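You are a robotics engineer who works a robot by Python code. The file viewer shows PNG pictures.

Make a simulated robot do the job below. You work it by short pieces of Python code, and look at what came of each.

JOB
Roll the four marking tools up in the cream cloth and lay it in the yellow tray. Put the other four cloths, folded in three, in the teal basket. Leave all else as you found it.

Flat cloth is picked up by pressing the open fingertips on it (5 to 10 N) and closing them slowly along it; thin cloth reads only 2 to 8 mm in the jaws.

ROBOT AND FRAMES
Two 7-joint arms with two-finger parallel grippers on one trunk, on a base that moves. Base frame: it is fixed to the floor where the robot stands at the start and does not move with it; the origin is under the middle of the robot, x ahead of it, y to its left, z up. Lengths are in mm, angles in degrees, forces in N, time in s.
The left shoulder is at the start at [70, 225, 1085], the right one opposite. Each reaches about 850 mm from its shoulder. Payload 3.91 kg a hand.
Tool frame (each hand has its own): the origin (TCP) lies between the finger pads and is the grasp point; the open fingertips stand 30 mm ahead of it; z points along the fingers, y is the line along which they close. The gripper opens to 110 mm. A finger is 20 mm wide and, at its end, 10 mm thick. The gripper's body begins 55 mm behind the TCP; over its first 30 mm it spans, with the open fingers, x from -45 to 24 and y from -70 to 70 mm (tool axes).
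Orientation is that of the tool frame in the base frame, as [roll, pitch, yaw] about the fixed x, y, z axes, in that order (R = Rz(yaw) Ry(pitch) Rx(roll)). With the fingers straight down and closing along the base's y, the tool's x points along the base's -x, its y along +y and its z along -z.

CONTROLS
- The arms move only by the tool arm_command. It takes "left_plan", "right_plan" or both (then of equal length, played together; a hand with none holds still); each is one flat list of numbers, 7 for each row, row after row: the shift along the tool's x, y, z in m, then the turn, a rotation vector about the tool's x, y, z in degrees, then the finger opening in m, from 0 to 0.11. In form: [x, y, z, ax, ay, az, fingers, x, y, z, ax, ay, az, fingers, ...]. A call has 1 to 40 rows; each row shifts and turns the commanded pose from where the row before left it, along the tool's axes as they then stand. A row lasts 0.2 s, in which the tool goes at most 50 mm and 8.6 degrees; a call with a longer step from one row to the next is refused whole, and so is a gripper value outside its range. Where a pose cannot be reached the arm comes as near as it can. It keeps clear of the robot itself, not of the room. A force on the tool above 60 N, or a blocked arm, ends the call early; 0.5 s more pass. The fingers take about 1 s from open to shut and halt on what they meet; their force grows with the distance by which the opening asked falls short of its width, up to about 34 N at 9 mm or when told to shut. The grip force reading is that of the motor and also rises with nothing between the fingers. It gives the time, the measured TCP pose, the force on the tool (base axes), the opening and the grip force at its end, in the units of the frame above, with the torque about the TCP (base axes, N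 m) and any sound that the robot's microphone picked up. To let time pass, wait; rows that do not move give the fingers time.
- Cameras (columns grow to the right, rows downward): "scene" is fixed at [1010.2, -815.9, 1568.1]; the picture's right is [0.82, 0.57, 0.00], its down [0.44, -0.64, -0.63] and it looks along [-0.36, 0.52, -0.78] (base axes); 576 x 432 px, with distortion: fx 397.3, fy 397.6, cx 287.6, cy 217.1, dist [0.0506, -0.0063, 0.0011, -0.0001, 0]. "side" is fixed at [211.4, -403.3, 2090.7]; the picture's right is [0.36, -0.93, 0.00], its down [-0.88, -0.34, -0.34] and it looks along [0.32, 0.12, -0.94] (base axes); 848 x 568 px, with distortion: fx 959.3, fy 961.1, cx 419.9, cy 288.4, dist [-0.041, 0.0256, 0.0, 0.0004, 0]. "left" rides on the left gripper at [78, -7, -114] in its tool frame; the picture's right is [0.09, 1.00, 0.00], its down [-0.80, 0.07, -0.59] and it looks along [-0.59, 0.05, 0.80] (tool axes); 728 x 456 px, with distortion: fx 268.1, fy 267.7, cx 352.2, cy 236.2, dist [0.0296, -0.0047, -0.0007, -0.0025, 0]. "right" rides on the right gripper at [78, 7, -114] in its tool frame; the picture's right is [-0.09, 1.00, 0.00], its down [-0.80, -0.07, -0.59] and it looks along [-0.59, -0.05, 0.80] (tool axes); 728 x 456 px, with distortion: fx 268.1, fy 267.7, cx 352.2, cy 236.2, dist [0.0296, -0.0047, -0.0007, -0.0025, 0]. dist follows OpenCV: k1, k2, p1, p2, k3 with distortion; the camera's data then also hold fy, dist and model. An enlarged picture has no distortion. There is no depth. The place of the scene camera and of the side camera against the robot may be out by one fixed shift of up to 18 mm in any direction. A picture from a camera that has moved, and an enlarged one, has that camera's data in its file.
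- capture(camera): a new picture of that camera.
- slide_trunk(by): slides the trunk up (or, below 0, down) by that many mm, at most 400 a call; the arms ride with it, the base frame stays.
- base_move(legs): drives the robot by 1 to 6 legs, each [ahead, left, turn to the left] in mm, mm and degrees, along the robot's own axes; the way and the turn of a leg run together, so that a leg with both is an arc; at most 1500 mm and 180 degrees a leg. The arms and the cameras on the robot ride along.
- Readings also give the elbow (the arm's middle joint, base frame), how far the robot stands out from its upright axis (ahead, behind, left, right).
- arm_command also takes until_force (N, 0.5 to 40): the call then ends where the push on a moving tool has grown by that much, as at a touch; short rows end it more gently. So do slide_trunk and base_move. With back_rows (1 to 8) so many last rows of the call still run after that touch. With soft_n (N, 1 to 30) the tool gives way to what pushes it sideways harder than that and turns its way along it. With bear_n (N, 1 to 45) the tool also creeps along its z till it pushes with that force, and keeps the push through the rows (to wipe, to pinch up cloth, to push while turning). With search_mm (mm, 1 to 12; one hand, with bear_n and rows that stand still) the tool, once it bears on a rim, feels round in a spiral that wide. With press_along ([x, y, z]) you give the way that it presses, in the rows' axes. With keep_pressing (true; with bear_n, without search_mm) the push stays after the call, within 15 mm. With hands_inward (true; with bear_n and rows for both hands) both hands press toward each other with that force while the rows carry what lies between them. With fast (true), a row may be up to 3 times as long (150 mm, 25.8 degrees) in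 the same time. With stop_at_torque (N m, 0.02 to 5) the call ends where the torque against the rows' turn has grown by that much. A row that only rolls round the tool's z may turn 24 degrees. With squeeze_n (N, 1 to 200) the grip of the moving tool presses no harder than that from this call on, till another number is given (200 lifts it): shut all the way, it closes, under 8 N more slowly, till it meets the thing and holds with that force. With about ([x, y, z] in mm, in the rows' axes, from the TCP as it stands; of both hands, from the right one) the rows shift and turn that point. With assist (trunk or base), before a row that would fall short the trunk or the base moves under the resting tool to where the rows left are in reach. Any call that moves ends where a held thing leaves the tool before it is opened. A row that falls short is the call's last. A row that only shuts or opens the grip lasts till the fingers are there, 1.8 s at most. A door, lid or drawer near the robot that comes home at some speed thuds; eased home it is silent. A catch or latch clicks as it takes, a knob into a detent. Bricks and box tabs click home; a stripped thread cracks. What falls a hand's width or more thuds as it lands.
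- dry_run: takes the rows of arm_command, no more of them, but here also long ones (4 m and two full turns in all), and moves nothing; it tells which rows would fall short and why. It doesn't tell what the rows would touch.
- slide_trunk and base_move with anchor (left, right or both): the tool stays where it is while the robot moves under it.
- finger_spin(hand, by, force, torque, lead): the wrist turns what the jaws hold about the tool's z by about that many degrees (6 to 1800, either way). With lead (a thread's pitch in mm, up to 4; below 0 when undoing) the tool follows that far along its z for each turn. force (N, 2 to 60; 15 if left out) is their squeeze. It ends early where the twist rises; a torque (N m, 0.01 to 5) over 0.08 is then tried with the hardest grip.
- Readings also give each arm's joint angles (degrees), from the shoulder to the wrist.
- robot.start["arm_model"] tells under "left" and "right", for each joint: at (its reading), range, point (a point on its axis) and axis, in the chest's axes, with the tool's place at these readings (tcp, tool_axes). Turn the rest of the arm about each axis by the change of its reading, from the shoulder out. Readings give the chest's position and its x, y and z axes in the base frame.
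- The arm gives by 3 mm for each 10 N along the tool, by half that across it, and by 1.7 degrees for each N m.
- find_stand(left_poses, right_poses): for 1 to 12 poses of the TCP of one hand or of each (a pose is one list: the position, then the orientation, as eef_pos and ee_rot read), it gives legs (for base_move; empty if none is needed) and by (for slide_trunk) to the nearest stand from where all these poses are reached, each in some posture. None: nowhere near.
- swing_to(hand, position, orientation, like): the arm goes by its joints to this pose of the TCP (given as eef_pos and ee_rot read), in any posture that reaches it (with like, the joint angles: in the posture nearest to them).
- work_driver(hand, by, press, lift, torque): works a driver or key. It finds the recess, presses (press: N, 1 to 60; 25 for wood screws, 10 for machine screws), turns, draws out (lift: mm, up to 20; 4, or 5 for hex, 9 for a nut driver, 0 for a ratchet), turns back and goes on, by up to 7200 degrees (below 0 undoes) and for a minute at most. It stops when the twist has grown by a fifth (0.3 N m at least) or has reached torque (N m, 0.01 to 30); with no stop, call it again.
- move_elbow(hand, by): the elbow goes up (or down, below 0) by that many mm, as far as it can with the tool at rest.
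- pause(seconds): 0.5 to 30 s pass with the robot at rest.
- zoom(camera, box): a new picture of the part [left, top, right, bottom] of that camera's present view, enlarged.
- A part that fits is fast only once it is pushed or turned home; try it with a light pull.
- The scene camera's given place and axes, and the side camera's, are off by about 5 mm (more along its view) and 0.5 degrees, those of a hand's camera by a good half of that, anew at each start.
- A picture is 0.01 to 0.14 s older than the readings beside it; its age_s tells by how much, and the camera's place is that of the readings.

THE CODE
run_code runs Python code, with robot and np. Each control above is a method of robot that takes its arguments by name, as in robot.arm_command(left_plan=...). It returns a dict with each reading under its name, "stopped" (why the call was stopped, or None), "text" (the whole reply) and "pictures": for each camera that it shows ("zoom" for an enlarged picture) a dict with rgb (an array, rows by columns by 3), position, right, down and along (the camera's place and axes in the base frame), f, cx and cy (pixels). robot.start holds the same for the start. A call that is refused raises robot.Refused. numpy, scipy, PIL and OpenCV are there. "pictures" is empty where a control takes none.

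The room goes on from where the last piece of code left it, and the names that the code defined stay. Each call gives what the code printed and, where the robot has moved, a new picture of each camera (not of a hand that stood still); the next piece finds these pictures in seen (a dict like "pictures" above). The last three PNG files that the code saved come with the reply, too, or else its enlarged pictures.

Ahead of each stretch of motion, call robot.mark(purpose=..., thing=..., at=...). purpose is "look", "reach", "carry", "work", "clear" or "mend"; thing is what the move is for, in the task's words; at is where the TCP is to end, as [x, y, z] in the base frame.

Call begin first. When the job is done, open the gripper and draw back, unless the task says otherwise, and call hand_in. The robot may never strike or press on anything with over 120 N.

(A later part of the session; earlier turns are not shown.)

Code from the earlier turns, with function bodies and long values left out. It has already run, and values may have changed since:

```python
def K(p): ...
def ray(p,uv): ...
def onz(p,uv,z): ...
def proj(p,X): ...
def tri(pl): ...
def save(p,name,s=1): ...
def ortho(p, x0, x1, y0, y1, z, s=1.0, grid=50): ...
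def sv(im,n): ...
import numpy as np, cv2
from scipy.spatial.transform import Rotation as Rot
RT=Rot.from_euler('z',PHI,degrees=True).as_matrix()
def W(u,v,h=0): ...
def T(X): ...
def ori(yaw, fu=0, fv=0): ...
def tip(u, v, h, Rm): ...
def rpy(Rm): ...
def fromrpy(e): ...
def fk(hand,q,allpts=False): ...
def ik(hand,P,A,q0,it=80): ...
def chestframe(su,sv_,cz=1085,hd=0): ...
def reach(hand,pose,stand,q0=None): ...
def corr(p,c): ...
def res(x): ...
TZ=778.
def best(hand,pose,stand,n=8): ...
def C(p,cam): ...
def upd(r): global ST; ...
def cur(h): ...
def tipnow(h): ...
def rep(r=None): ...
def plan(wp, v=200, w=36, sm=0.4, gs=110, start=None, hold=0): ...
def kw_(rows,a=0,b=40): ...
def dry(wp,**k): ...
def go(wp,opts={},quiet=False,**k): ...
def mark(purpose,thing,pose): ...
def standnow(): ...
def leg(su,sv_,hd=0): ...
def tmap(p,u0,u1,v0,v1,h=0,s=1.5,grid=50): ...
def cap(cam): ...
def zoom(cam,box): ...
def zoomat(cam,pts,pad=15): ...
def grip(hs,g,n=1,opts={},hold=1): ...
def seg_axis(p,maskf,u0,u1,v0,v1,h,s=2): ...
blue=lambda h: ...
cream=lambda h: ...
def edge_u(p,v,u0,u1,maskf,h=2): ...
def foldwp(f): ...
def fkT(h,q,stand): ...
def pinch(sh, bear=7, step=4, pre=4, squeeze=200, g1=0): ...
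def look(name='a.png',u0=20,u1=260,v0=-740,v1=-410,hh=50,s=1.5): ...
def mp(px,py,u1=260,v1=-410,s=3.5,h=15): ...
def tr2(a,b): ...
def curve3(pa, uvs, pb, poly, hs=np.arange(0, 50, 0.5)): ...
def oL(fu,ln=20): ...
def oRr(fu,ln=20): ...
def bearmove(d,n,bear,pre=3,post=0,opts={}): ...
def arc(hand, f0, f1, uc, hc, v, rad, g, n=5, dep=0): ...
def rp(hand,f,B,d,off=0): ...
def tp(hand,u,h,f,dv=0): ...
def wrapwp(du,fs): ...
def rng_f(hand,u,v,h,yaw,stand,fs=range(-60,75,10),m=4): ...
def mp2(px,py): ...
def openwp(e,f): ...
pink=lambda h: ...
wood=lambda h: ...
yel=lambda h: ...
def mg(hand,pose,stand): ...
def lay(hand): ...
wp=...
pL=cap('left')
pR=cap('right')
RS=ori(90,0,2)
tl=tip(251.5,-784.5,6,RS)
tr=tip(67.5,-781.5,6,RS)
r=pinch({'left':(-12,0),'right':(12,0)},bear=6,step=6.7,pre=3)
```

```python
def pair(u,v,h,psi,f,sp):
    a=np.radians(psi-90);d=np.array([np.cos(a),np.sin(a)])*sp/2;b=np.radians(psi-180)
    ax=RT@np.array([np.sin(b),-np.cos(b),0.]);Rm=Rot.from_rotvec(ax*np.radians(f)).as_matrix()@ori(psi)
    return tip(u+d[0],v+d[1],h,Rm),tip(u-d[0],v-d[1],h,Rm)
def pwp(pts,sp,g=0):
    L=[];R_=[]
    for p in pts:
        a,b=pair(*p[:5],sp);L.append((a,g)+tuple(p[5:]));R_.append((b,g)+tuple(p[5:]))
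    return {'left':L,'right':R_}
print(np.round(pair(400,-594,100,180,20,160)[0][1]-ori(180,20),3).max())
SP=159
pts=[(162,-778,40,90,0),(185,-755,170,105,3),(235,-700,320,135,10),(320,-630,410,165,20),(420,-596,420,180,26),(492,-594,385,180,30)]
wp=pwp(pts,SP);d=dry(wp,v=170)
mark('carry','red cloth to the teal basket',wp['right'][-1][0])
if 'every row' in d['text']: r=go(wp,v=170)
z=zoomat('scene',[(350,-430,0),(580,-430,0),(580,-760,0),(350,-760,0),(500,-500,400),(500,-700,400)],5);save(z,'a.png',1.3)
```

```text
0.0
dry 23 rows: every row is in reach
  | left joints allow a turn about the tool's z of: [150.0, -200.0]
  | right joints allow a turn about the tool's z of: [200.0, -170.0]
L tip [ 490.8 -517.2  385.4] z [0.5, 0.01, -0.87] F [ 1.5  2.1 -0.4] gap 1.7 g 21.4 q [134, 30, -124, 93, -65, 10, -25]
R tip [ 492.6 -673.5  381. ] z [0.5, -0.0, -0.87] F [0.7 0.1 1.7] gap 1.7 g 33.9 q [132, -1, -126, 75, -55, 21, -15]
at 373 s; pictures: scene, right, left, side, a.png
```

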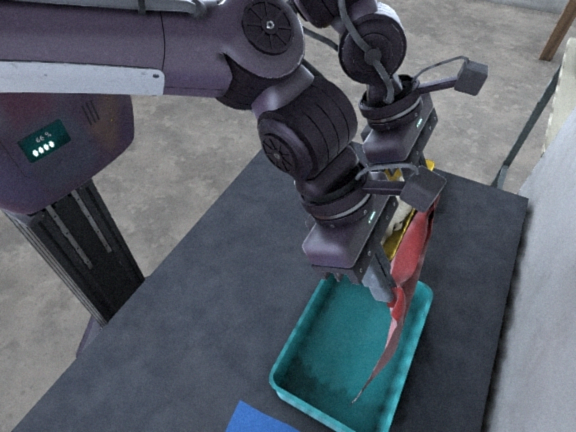

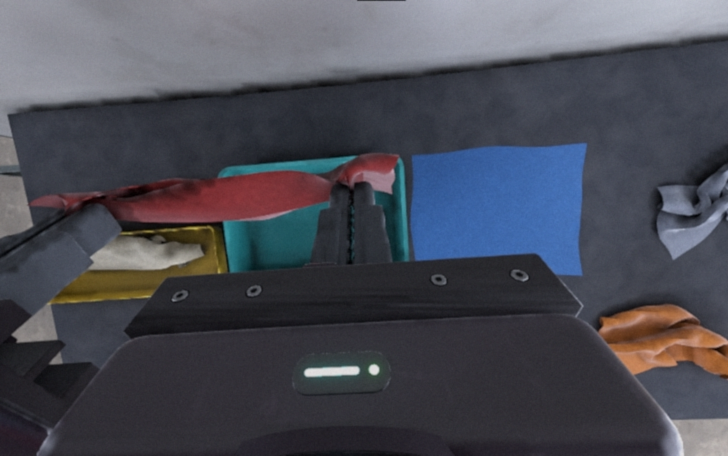

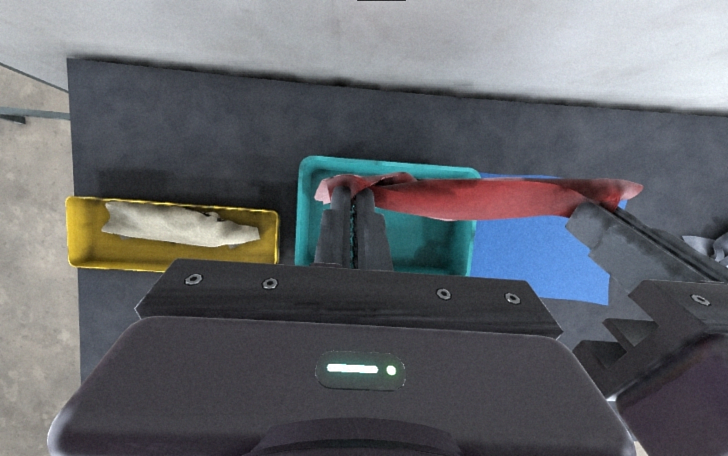

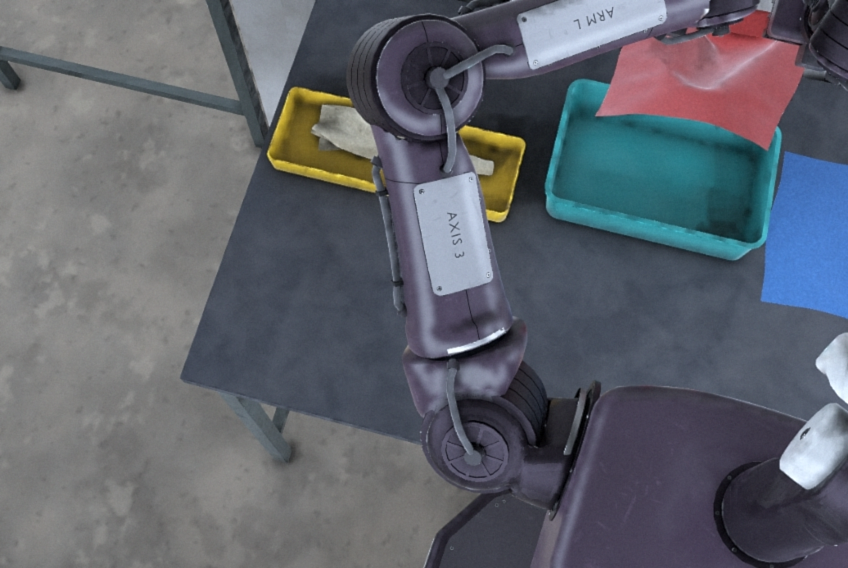

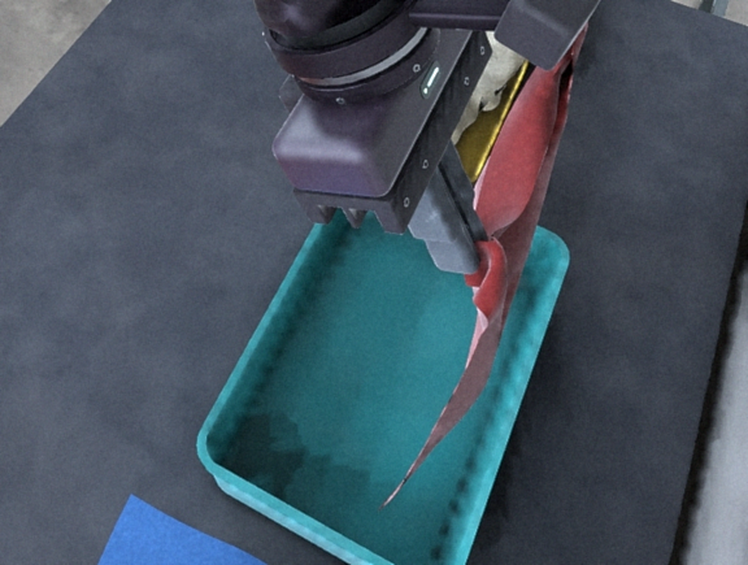

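```python
pS=cap('scene');pD=cap('side');pL=cap('left');pR=cap('right')
X,e=tri([(pS,[(352,403)]),(pD,[(768,149)])]);X=T(X);print('right bottom',X,e)
for uv in ((597,115),(640,114),(690,119),(730,131)):
    print(uv,T(onz(pD,[uv],TZ+X[2])[0]))
hi={'L':pL,'R':pR}
sv(tmap(pR,0,700,-1550,-400,3,0.95,50),'a.png')
sv(tmap(pL,330,620,-800,-400,83,2,20),'b.png')
```

```text
right bottom [ 503.1 -722.7  119.2] [3.4, 3.4]
(597, 115) [ 491.  -481.1  119.2]
(640, 114) [ 508.5 -540.1  119.2]
(690, 119) [ 519.2 -610.6  119.2]
(730, 131) [ 514.9 -668.7  119.2]
at 373 s; pictures: a.png, b.png
```

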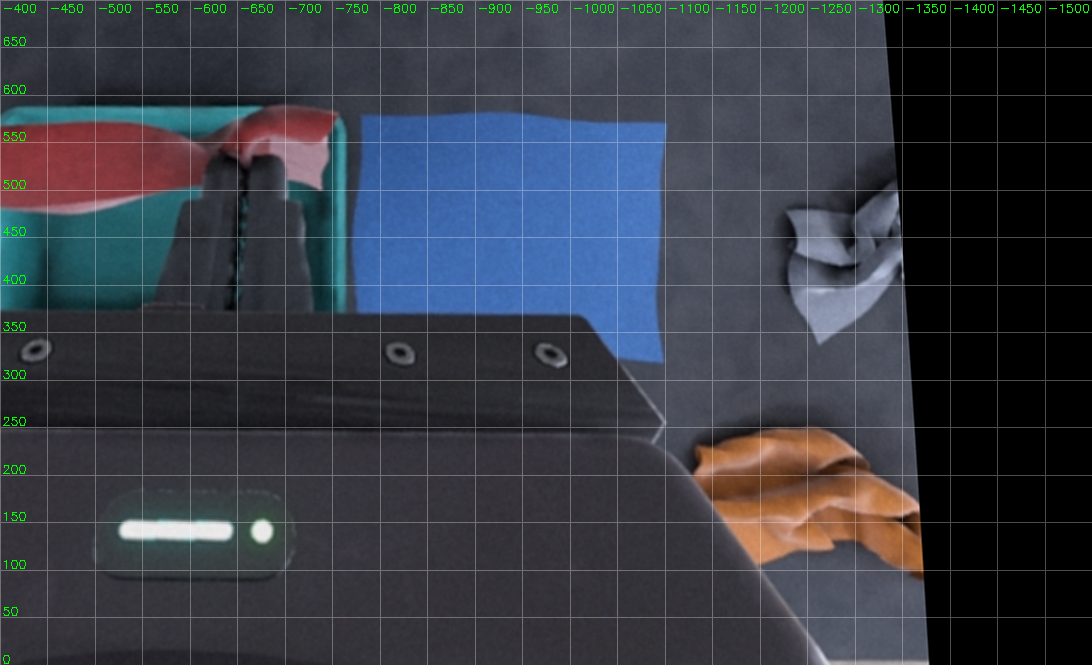

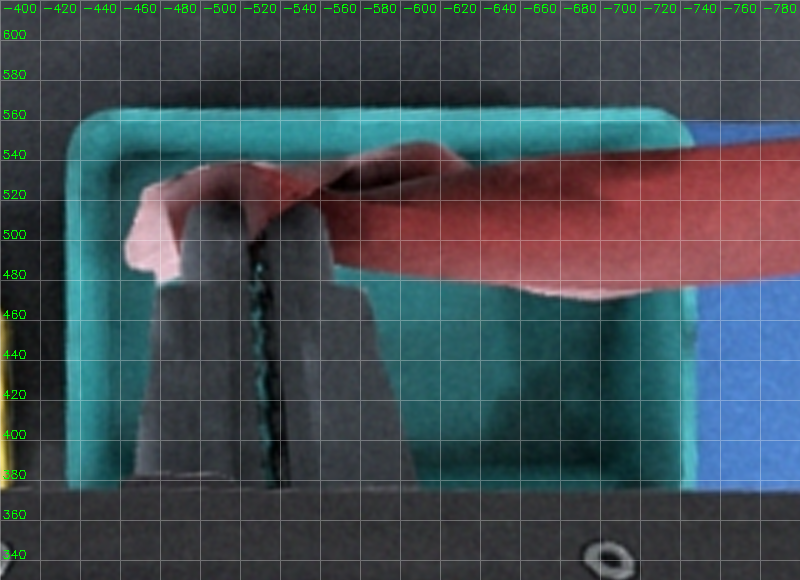

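```python
z1=zoom('scene',[320,330,416,426]);z2=zoom('side',[580,0,848,180])
save(z1,'a.png',1);save(z2,'b.png',1);print(z1['rgb'].shape,z2['rgb'].shape)
z3=zoom('scene',[340,170,460,330]);save(z3,'c.png',1.2)
```

```text
(435, 576, 3) (572, 848, 3)
at 373 s; pictures: a.png, b.png, c.png
```

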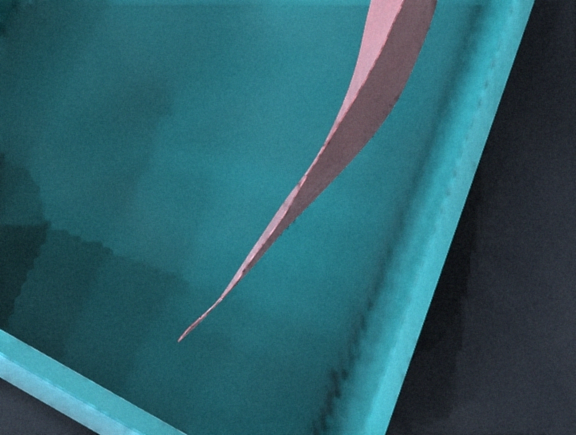

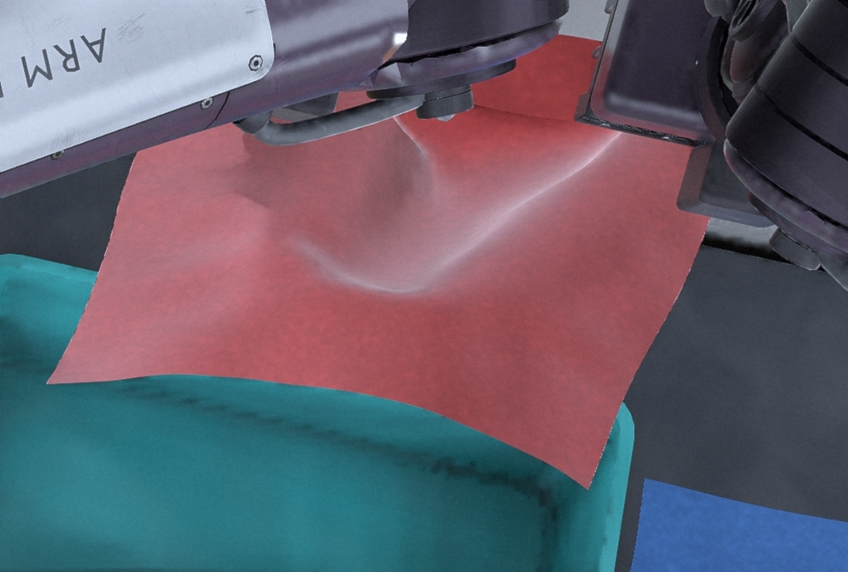

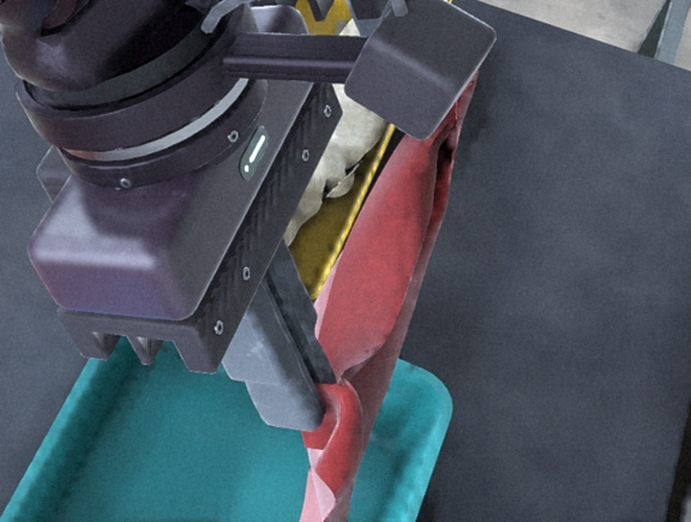

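```python
X,e=tri([(z1,[(179,342)]),(z2,[(588,489)])]);X=T(X);print('right bottom',X,e)
for uv in ((47,384),(170,374),(300,386),(430,409),(520,447)):
    print(uv,T(onz(z2,[uv],TZ+X[2])[0]))
# basket rim and floor from the fixed cameras
zd=zoomat('side',[(350,-420,0),(580,-420,0),(580,-770,0),(350,-770,0),(580,-770,83)],4)
zs=zoomat('scene',[(350,-420,0),(580,-420,0),(580,-770,0),(350,-770,0),(350,-420,83)],4)
sv(np.vstack([np.hstack([tmap(zd,340,590,-780,-410,83,1.6,20),tmap(zs,340,590,-780,-410,83,1.6,20)]),np.hstack([tmap(zd,340,590,-780,-410,4,1.6,20),tmap(zs,340,590,-780,-410,4,1.6,20)])]),'a.png')
```

```text
right bottom [ 496.1 -726.6  111.5] [0.1, 0.1]
(47, 384) [ 486.1 -480.4  111.5]
(170, 374) [ 505.7 -533.7  111.5]
(300, 386) [ 514.8 -592.3  111.5]
(430, 409) [ 518.3 -651.5  111.5]
(520, 447) [ 509.4 -693.9  111.5]
at 373 s; pictures: a.png
```

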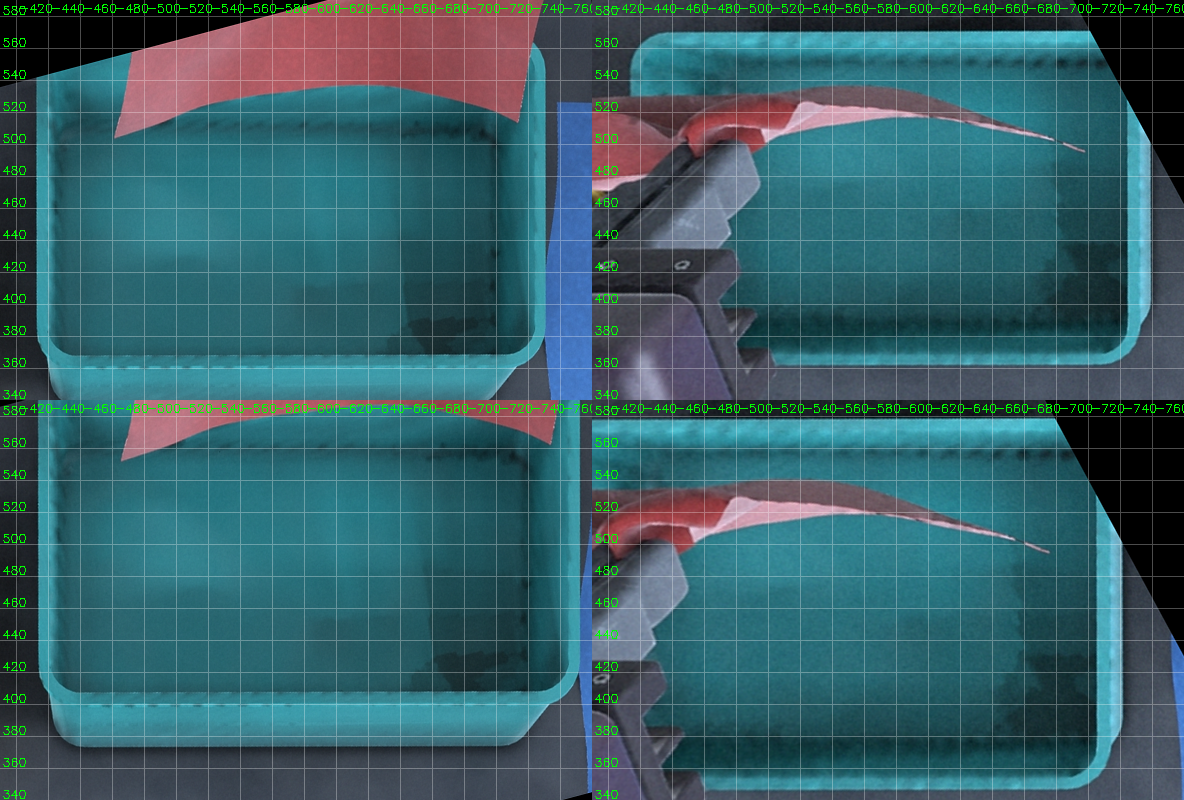

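```python
VC=-585
pts=[(512,VC,330,180,28),(512,VC,284,180,25),(480,VC,264,180,22,90),(388,VC,192,180,12,90)]
wp=pwp(pts,SP);d=dry(wp,v=120)
mark('work','fold red cloth in three into the basket',wp['right'][-1][0])
if 'every row' in d['text']: r=go(wp,v=120)
def bview(n1='a.png',n2='b.png',h=8):
    zs=zoomat('scene',[(350,-420,0),(580,-420,0),(580,-770,0),(350,-770,0),(350,-420,120)],4);save(zs,n2,1.5)
    zd=zoomat('side',[(350,-420,0),(580,-420,0),(580,-770,0),(350,-770,0),(580,-770,83)],4)
    pL=cap('left');pR=cap('right')
    sv(np.vstack([np.hstack([tmap(zd,350,580,-760,-420,h,1.8,50),tmap(zs,350,580,-760,-420,h,1.8,50)]),np.hstack([tmap(pL,350,580,-760,-420,h,1.8,50),tmap(pR,350,580,-760,-420,h,1.8,50)])]),n1)
bview()
```

```text
dry 15 rows: every row is in reach
  | left joints allow a turn about the tool's z of: [160.0, -200.0]
  | right joints allow a turn about the tool's z of: [190.0, -180.0]
L tip [ 388.7 -506.1  191.4] z [0.21, -0.0, -0.98] F [2.2 3.2 0.2] gap 1.7 g 21.1 q [116, 36, -125, 104, -62, 4, -20]
R tip [ 388.4 -663.4  191.9] z [0.21, 0.0, -0.98] F [-0.8 -0.6  0.8] gap 1.7 g 33.8 q [114, 1, -124, 85, -56, 15, -9]
at 377 s; pictures: scene, right, left, side, b.png, a.png
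```

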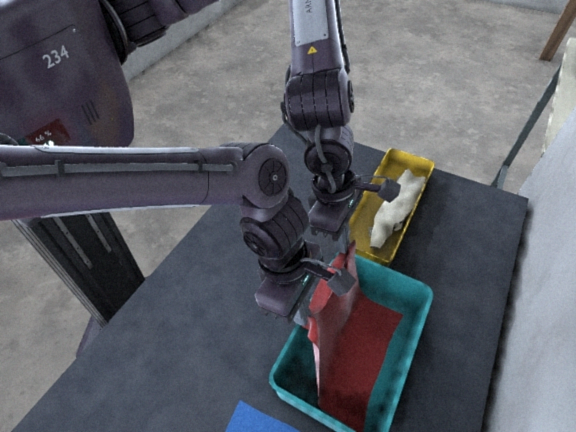

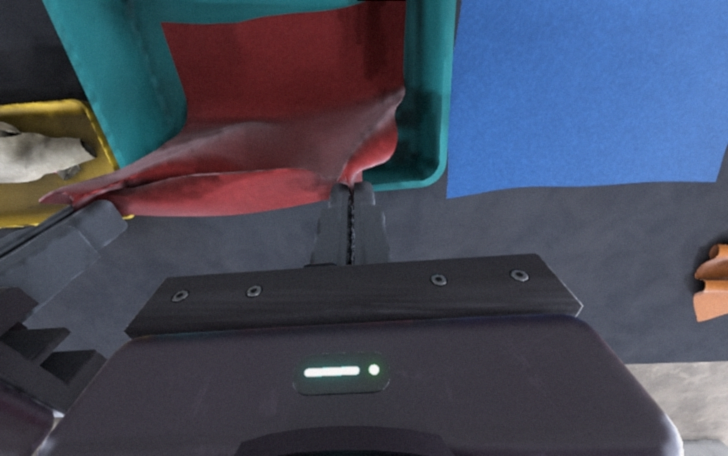

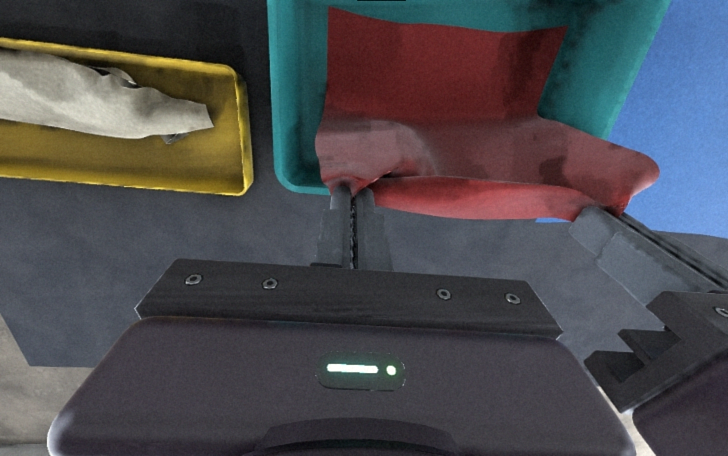

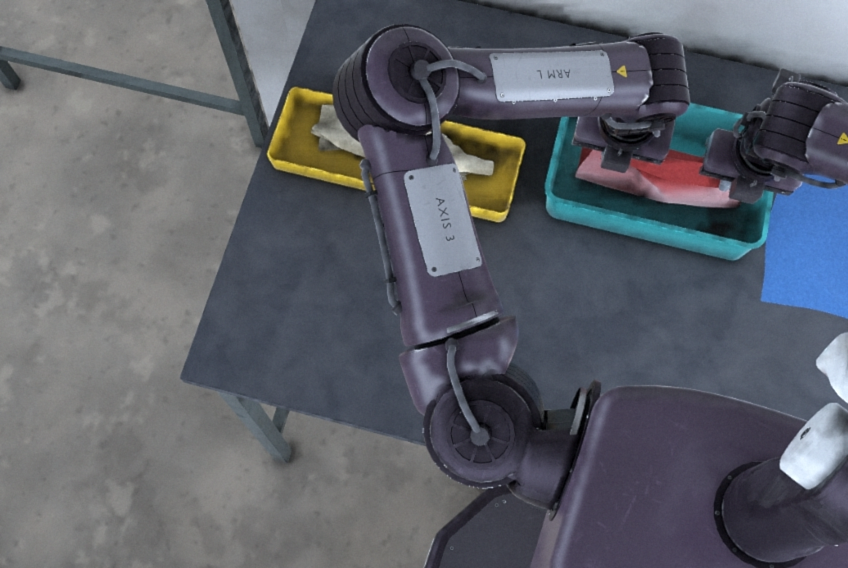

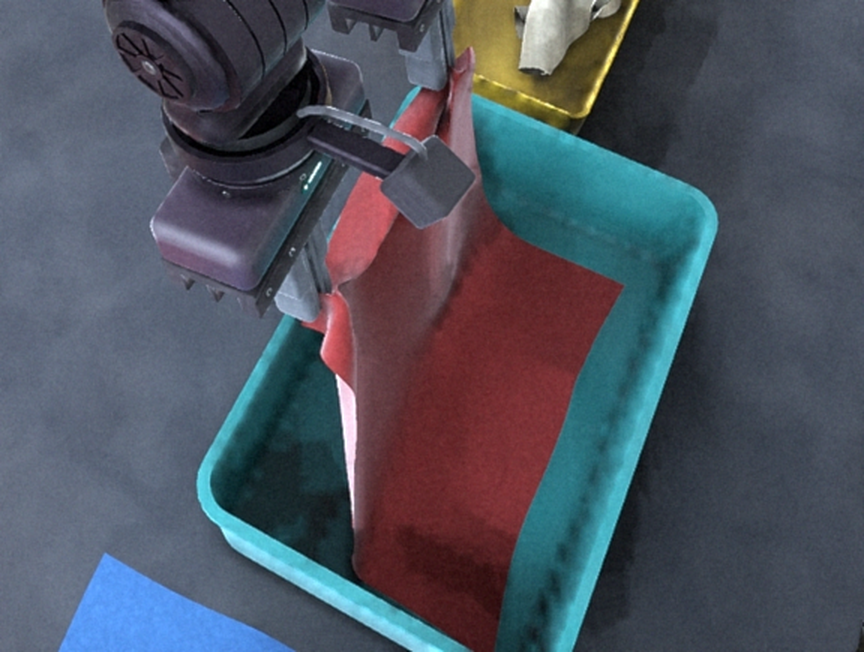

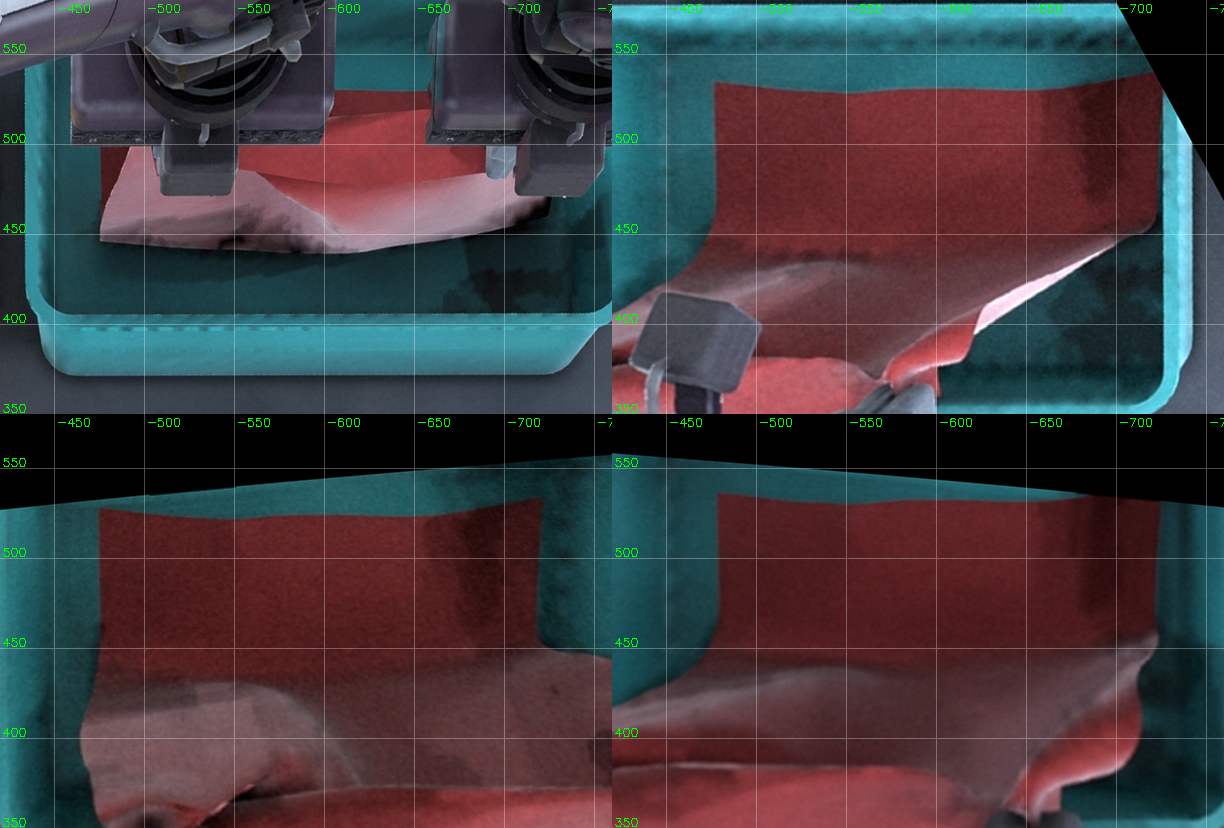

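```python
print(tipnow('left'), tipnow('right'))
pts=[(392,VC,184,180,12),(428,VC,178,180,13),(478,VC,148,180,16),(508,VC,92,180,17)]
wp=pwp(pts,SP);d=dry(wp,v=90)
mark('work','fold red cloth in three into the basket',wp['right'][-1][0])
if 'every row' in d['text']: r=go(wp,v=90)
bview()
```

```text
[ 388.7 -506.1  191.4] [ 388.4 -663.4  191.9]
dry 12 rows: every row is in reach
  | left joints allow a turn about the tool's z of: [150.0, -360.0]
  | right joints allow a turn about the tool's z of: [330.0, -150.0]
L tip [ 508.2 -505.8   91.8] z [0.3, -0.0, -0.96] F [ 1.8  3.9 -0.4] gap 1.7 g 20.9 q [97, 24, -126, 72, -50, 2, -34]
R tip [ 507.9 -664.4   92.3] z [0.29, -0.0, -0.96] F [ 0.4 -1.1  1.7] gap 1.7 g 33.9 q [88, -11, -123, 40, -56, 10, -36]
at 380 s; pictures: scene, right, left, side, b.png, a.png
```

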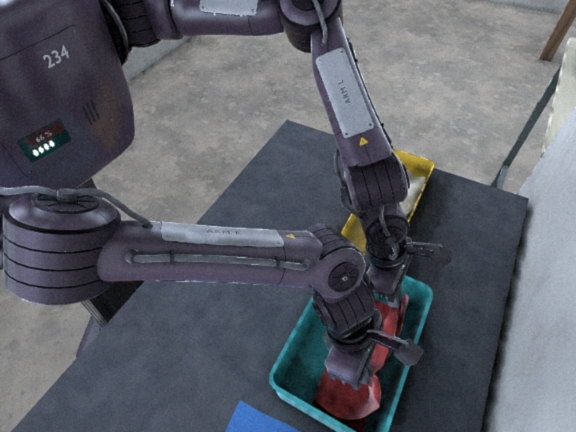

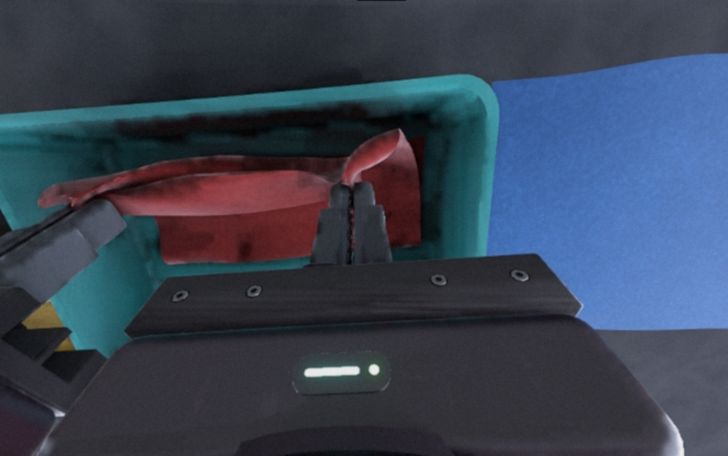

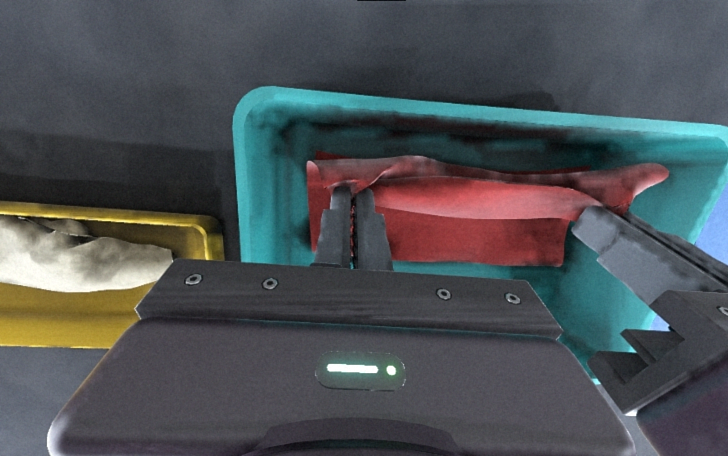

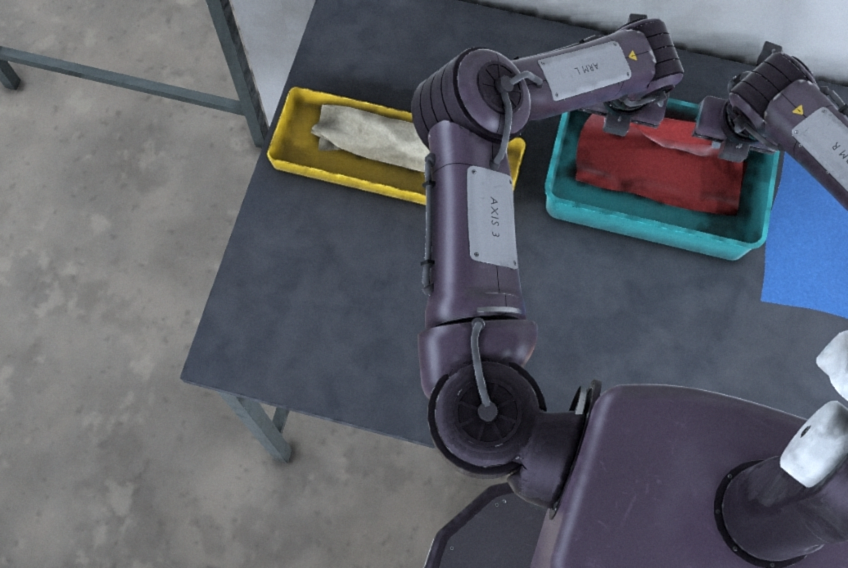

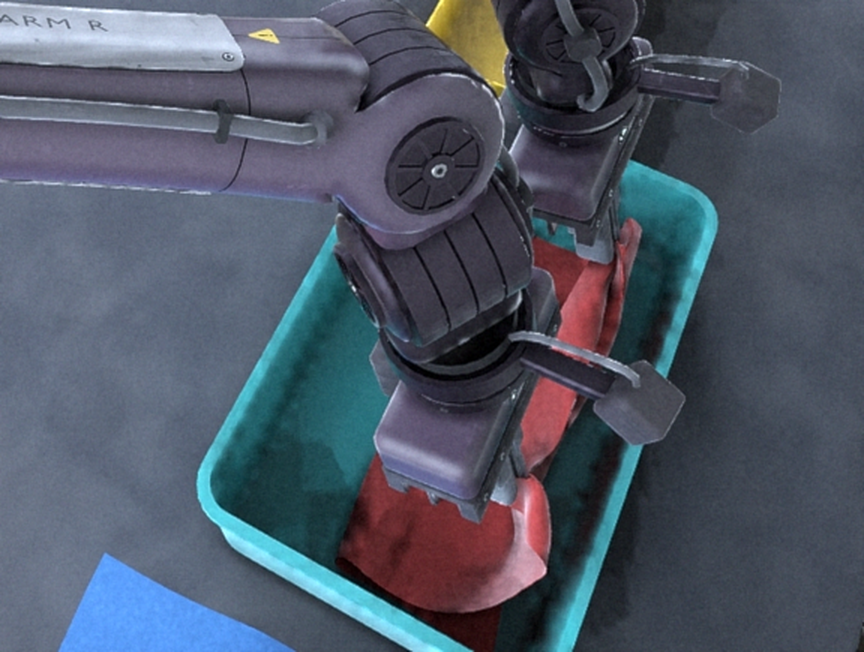

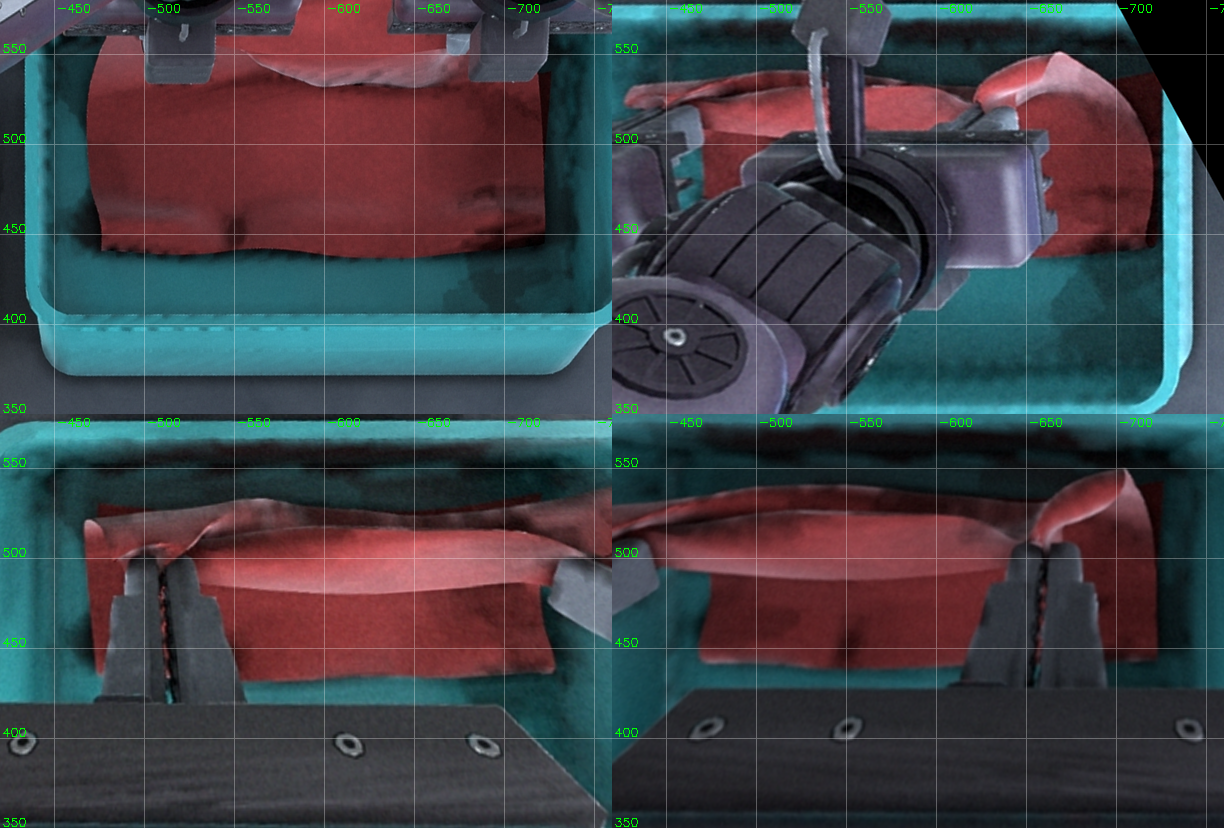

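```python
pts=[(512,VC,72,180,16),(490,VC,54,180,12),(462,VC,34,180,6),(444,VC,19,180,2)]
wp=pwp(pts,SP);d=dry(wp,v=70)
mark('work','fold red cloth in three into the basket',wp['right'][-1][0])
if 'every row' in d['text']: r=go(wp,v=70)
bview(h=12)
```

```text
dry 10 rows: every row is in reach
  | left joints allow a turn about the tool's z of: [150.0, -240.0]
  | right joints allow a turn about the tool's z of: [10.0, -150.0]
L tip [ 444.2 -505.4   19.2] z [0.03, 0.01, -1.0] F [ 2.2  1.2 -0.4] gap 1.7 g 21.4 q [87, 20, -124, 63, -56, 11, -38]
R tip [ 444.3 -664.5   18.7] z [0.03, -0.0, -1.0] F [-0.5  0.4 -0.7] gap 1.7 g 33.8 q [79, -20, -135, 24, -58, 29, -37]
at 384 s; pictures: scene, right, left, side, b.png, a.png
```

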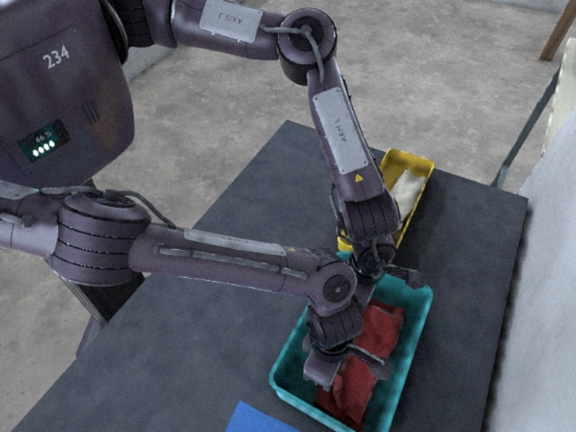

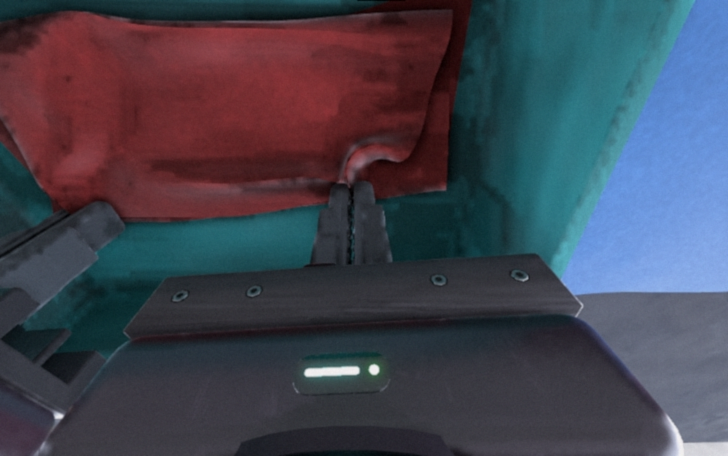

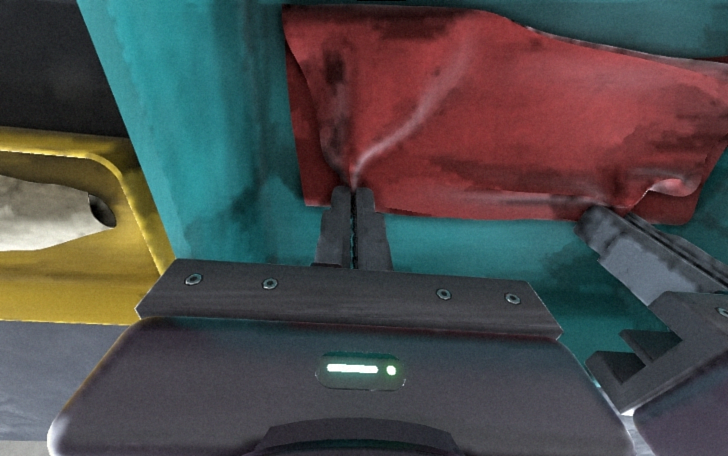

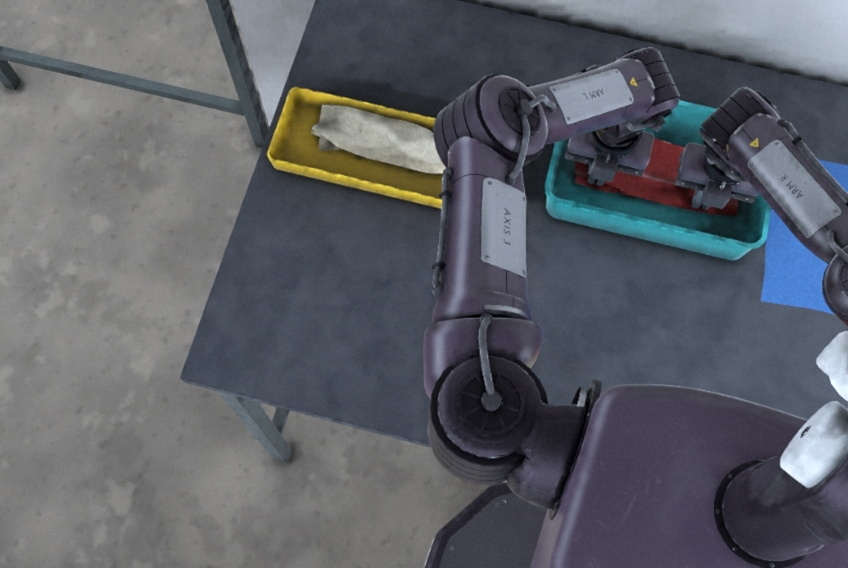

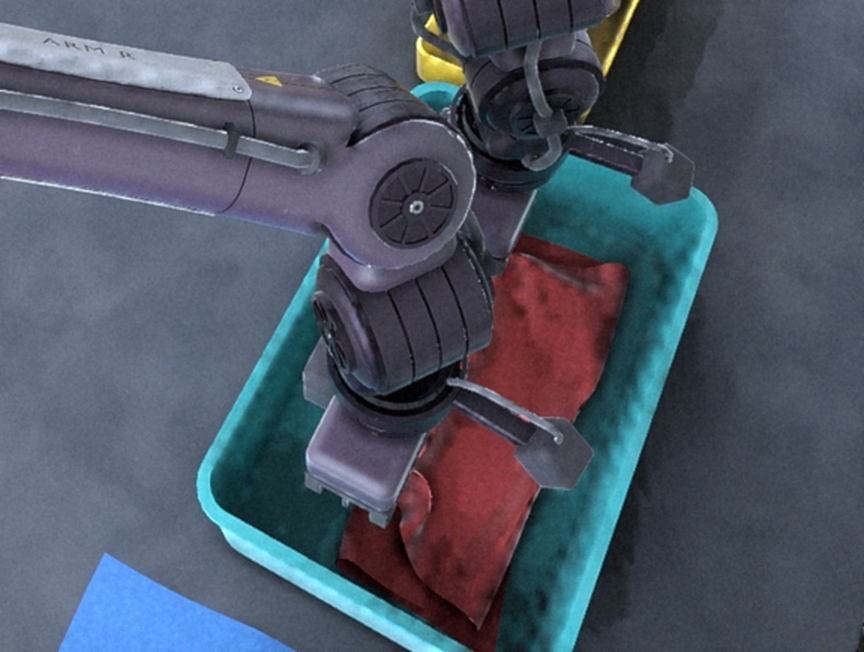

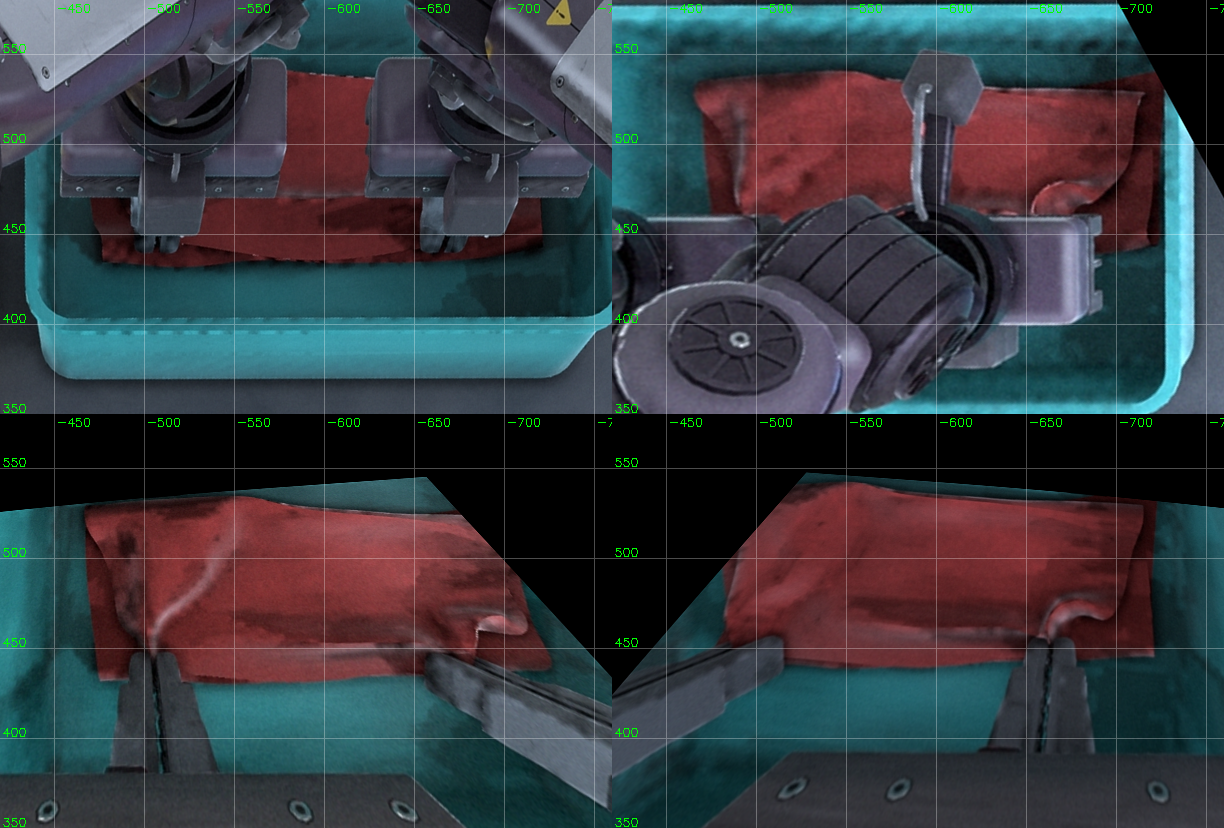

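```python
print(tipnow('left'), tipnow('right'))
R2=ori(180,3)
wp={'left':[(tip(443,-505.5,12.5,R2),0,40),(tip(443,-487,12.5,R2),42),(tip(441,-487,60,R2),44),(tip(420,-500,135,ori(175,6)),46)],
    'right':[(tip(443,-664.5,12.5,R2),0,40),(tip(442,-686,12.5,R2),42),(tip(441,-686,60,R2),44),(tip(405,-690,135,ori(175,6)),46)]}
d=dry(wp,gs=55)
mark('clear','red cloth in the teal basket',wp['right'][-1][0])
if 'every row' in d['text']: r=go(wp,gs=55)
bview(h=12)
```

```text
[ 444.2 -505.4   19.2] [ 444.3 -664.5   18.7]
dry 10 rows: every row is in reach
  | left joints allow a turn about the tool's z of: [150.0, -220.0]
  | right joints allow a turn about the tool's z of: [200.0, -170.0]
L tip [ 419.5 -499.4  135.1] z [0.1, 0.0, -0.99] F [ 1.8  1.8 -0.2] gap 46.4 g 0.2 q [102, 32, -120, 87, -64, 6, -36]
R tip [ 404.3 -690.4  134.9] z [0.11, 0.0, -0.99] F [-0.3 -0.4 -0.1] gap 45.5 g 0.0 q [97, 5, -114, 71, -67, 9, -21]
at 387 s; pictures: scene, right, left, side, b.png, a.png
```

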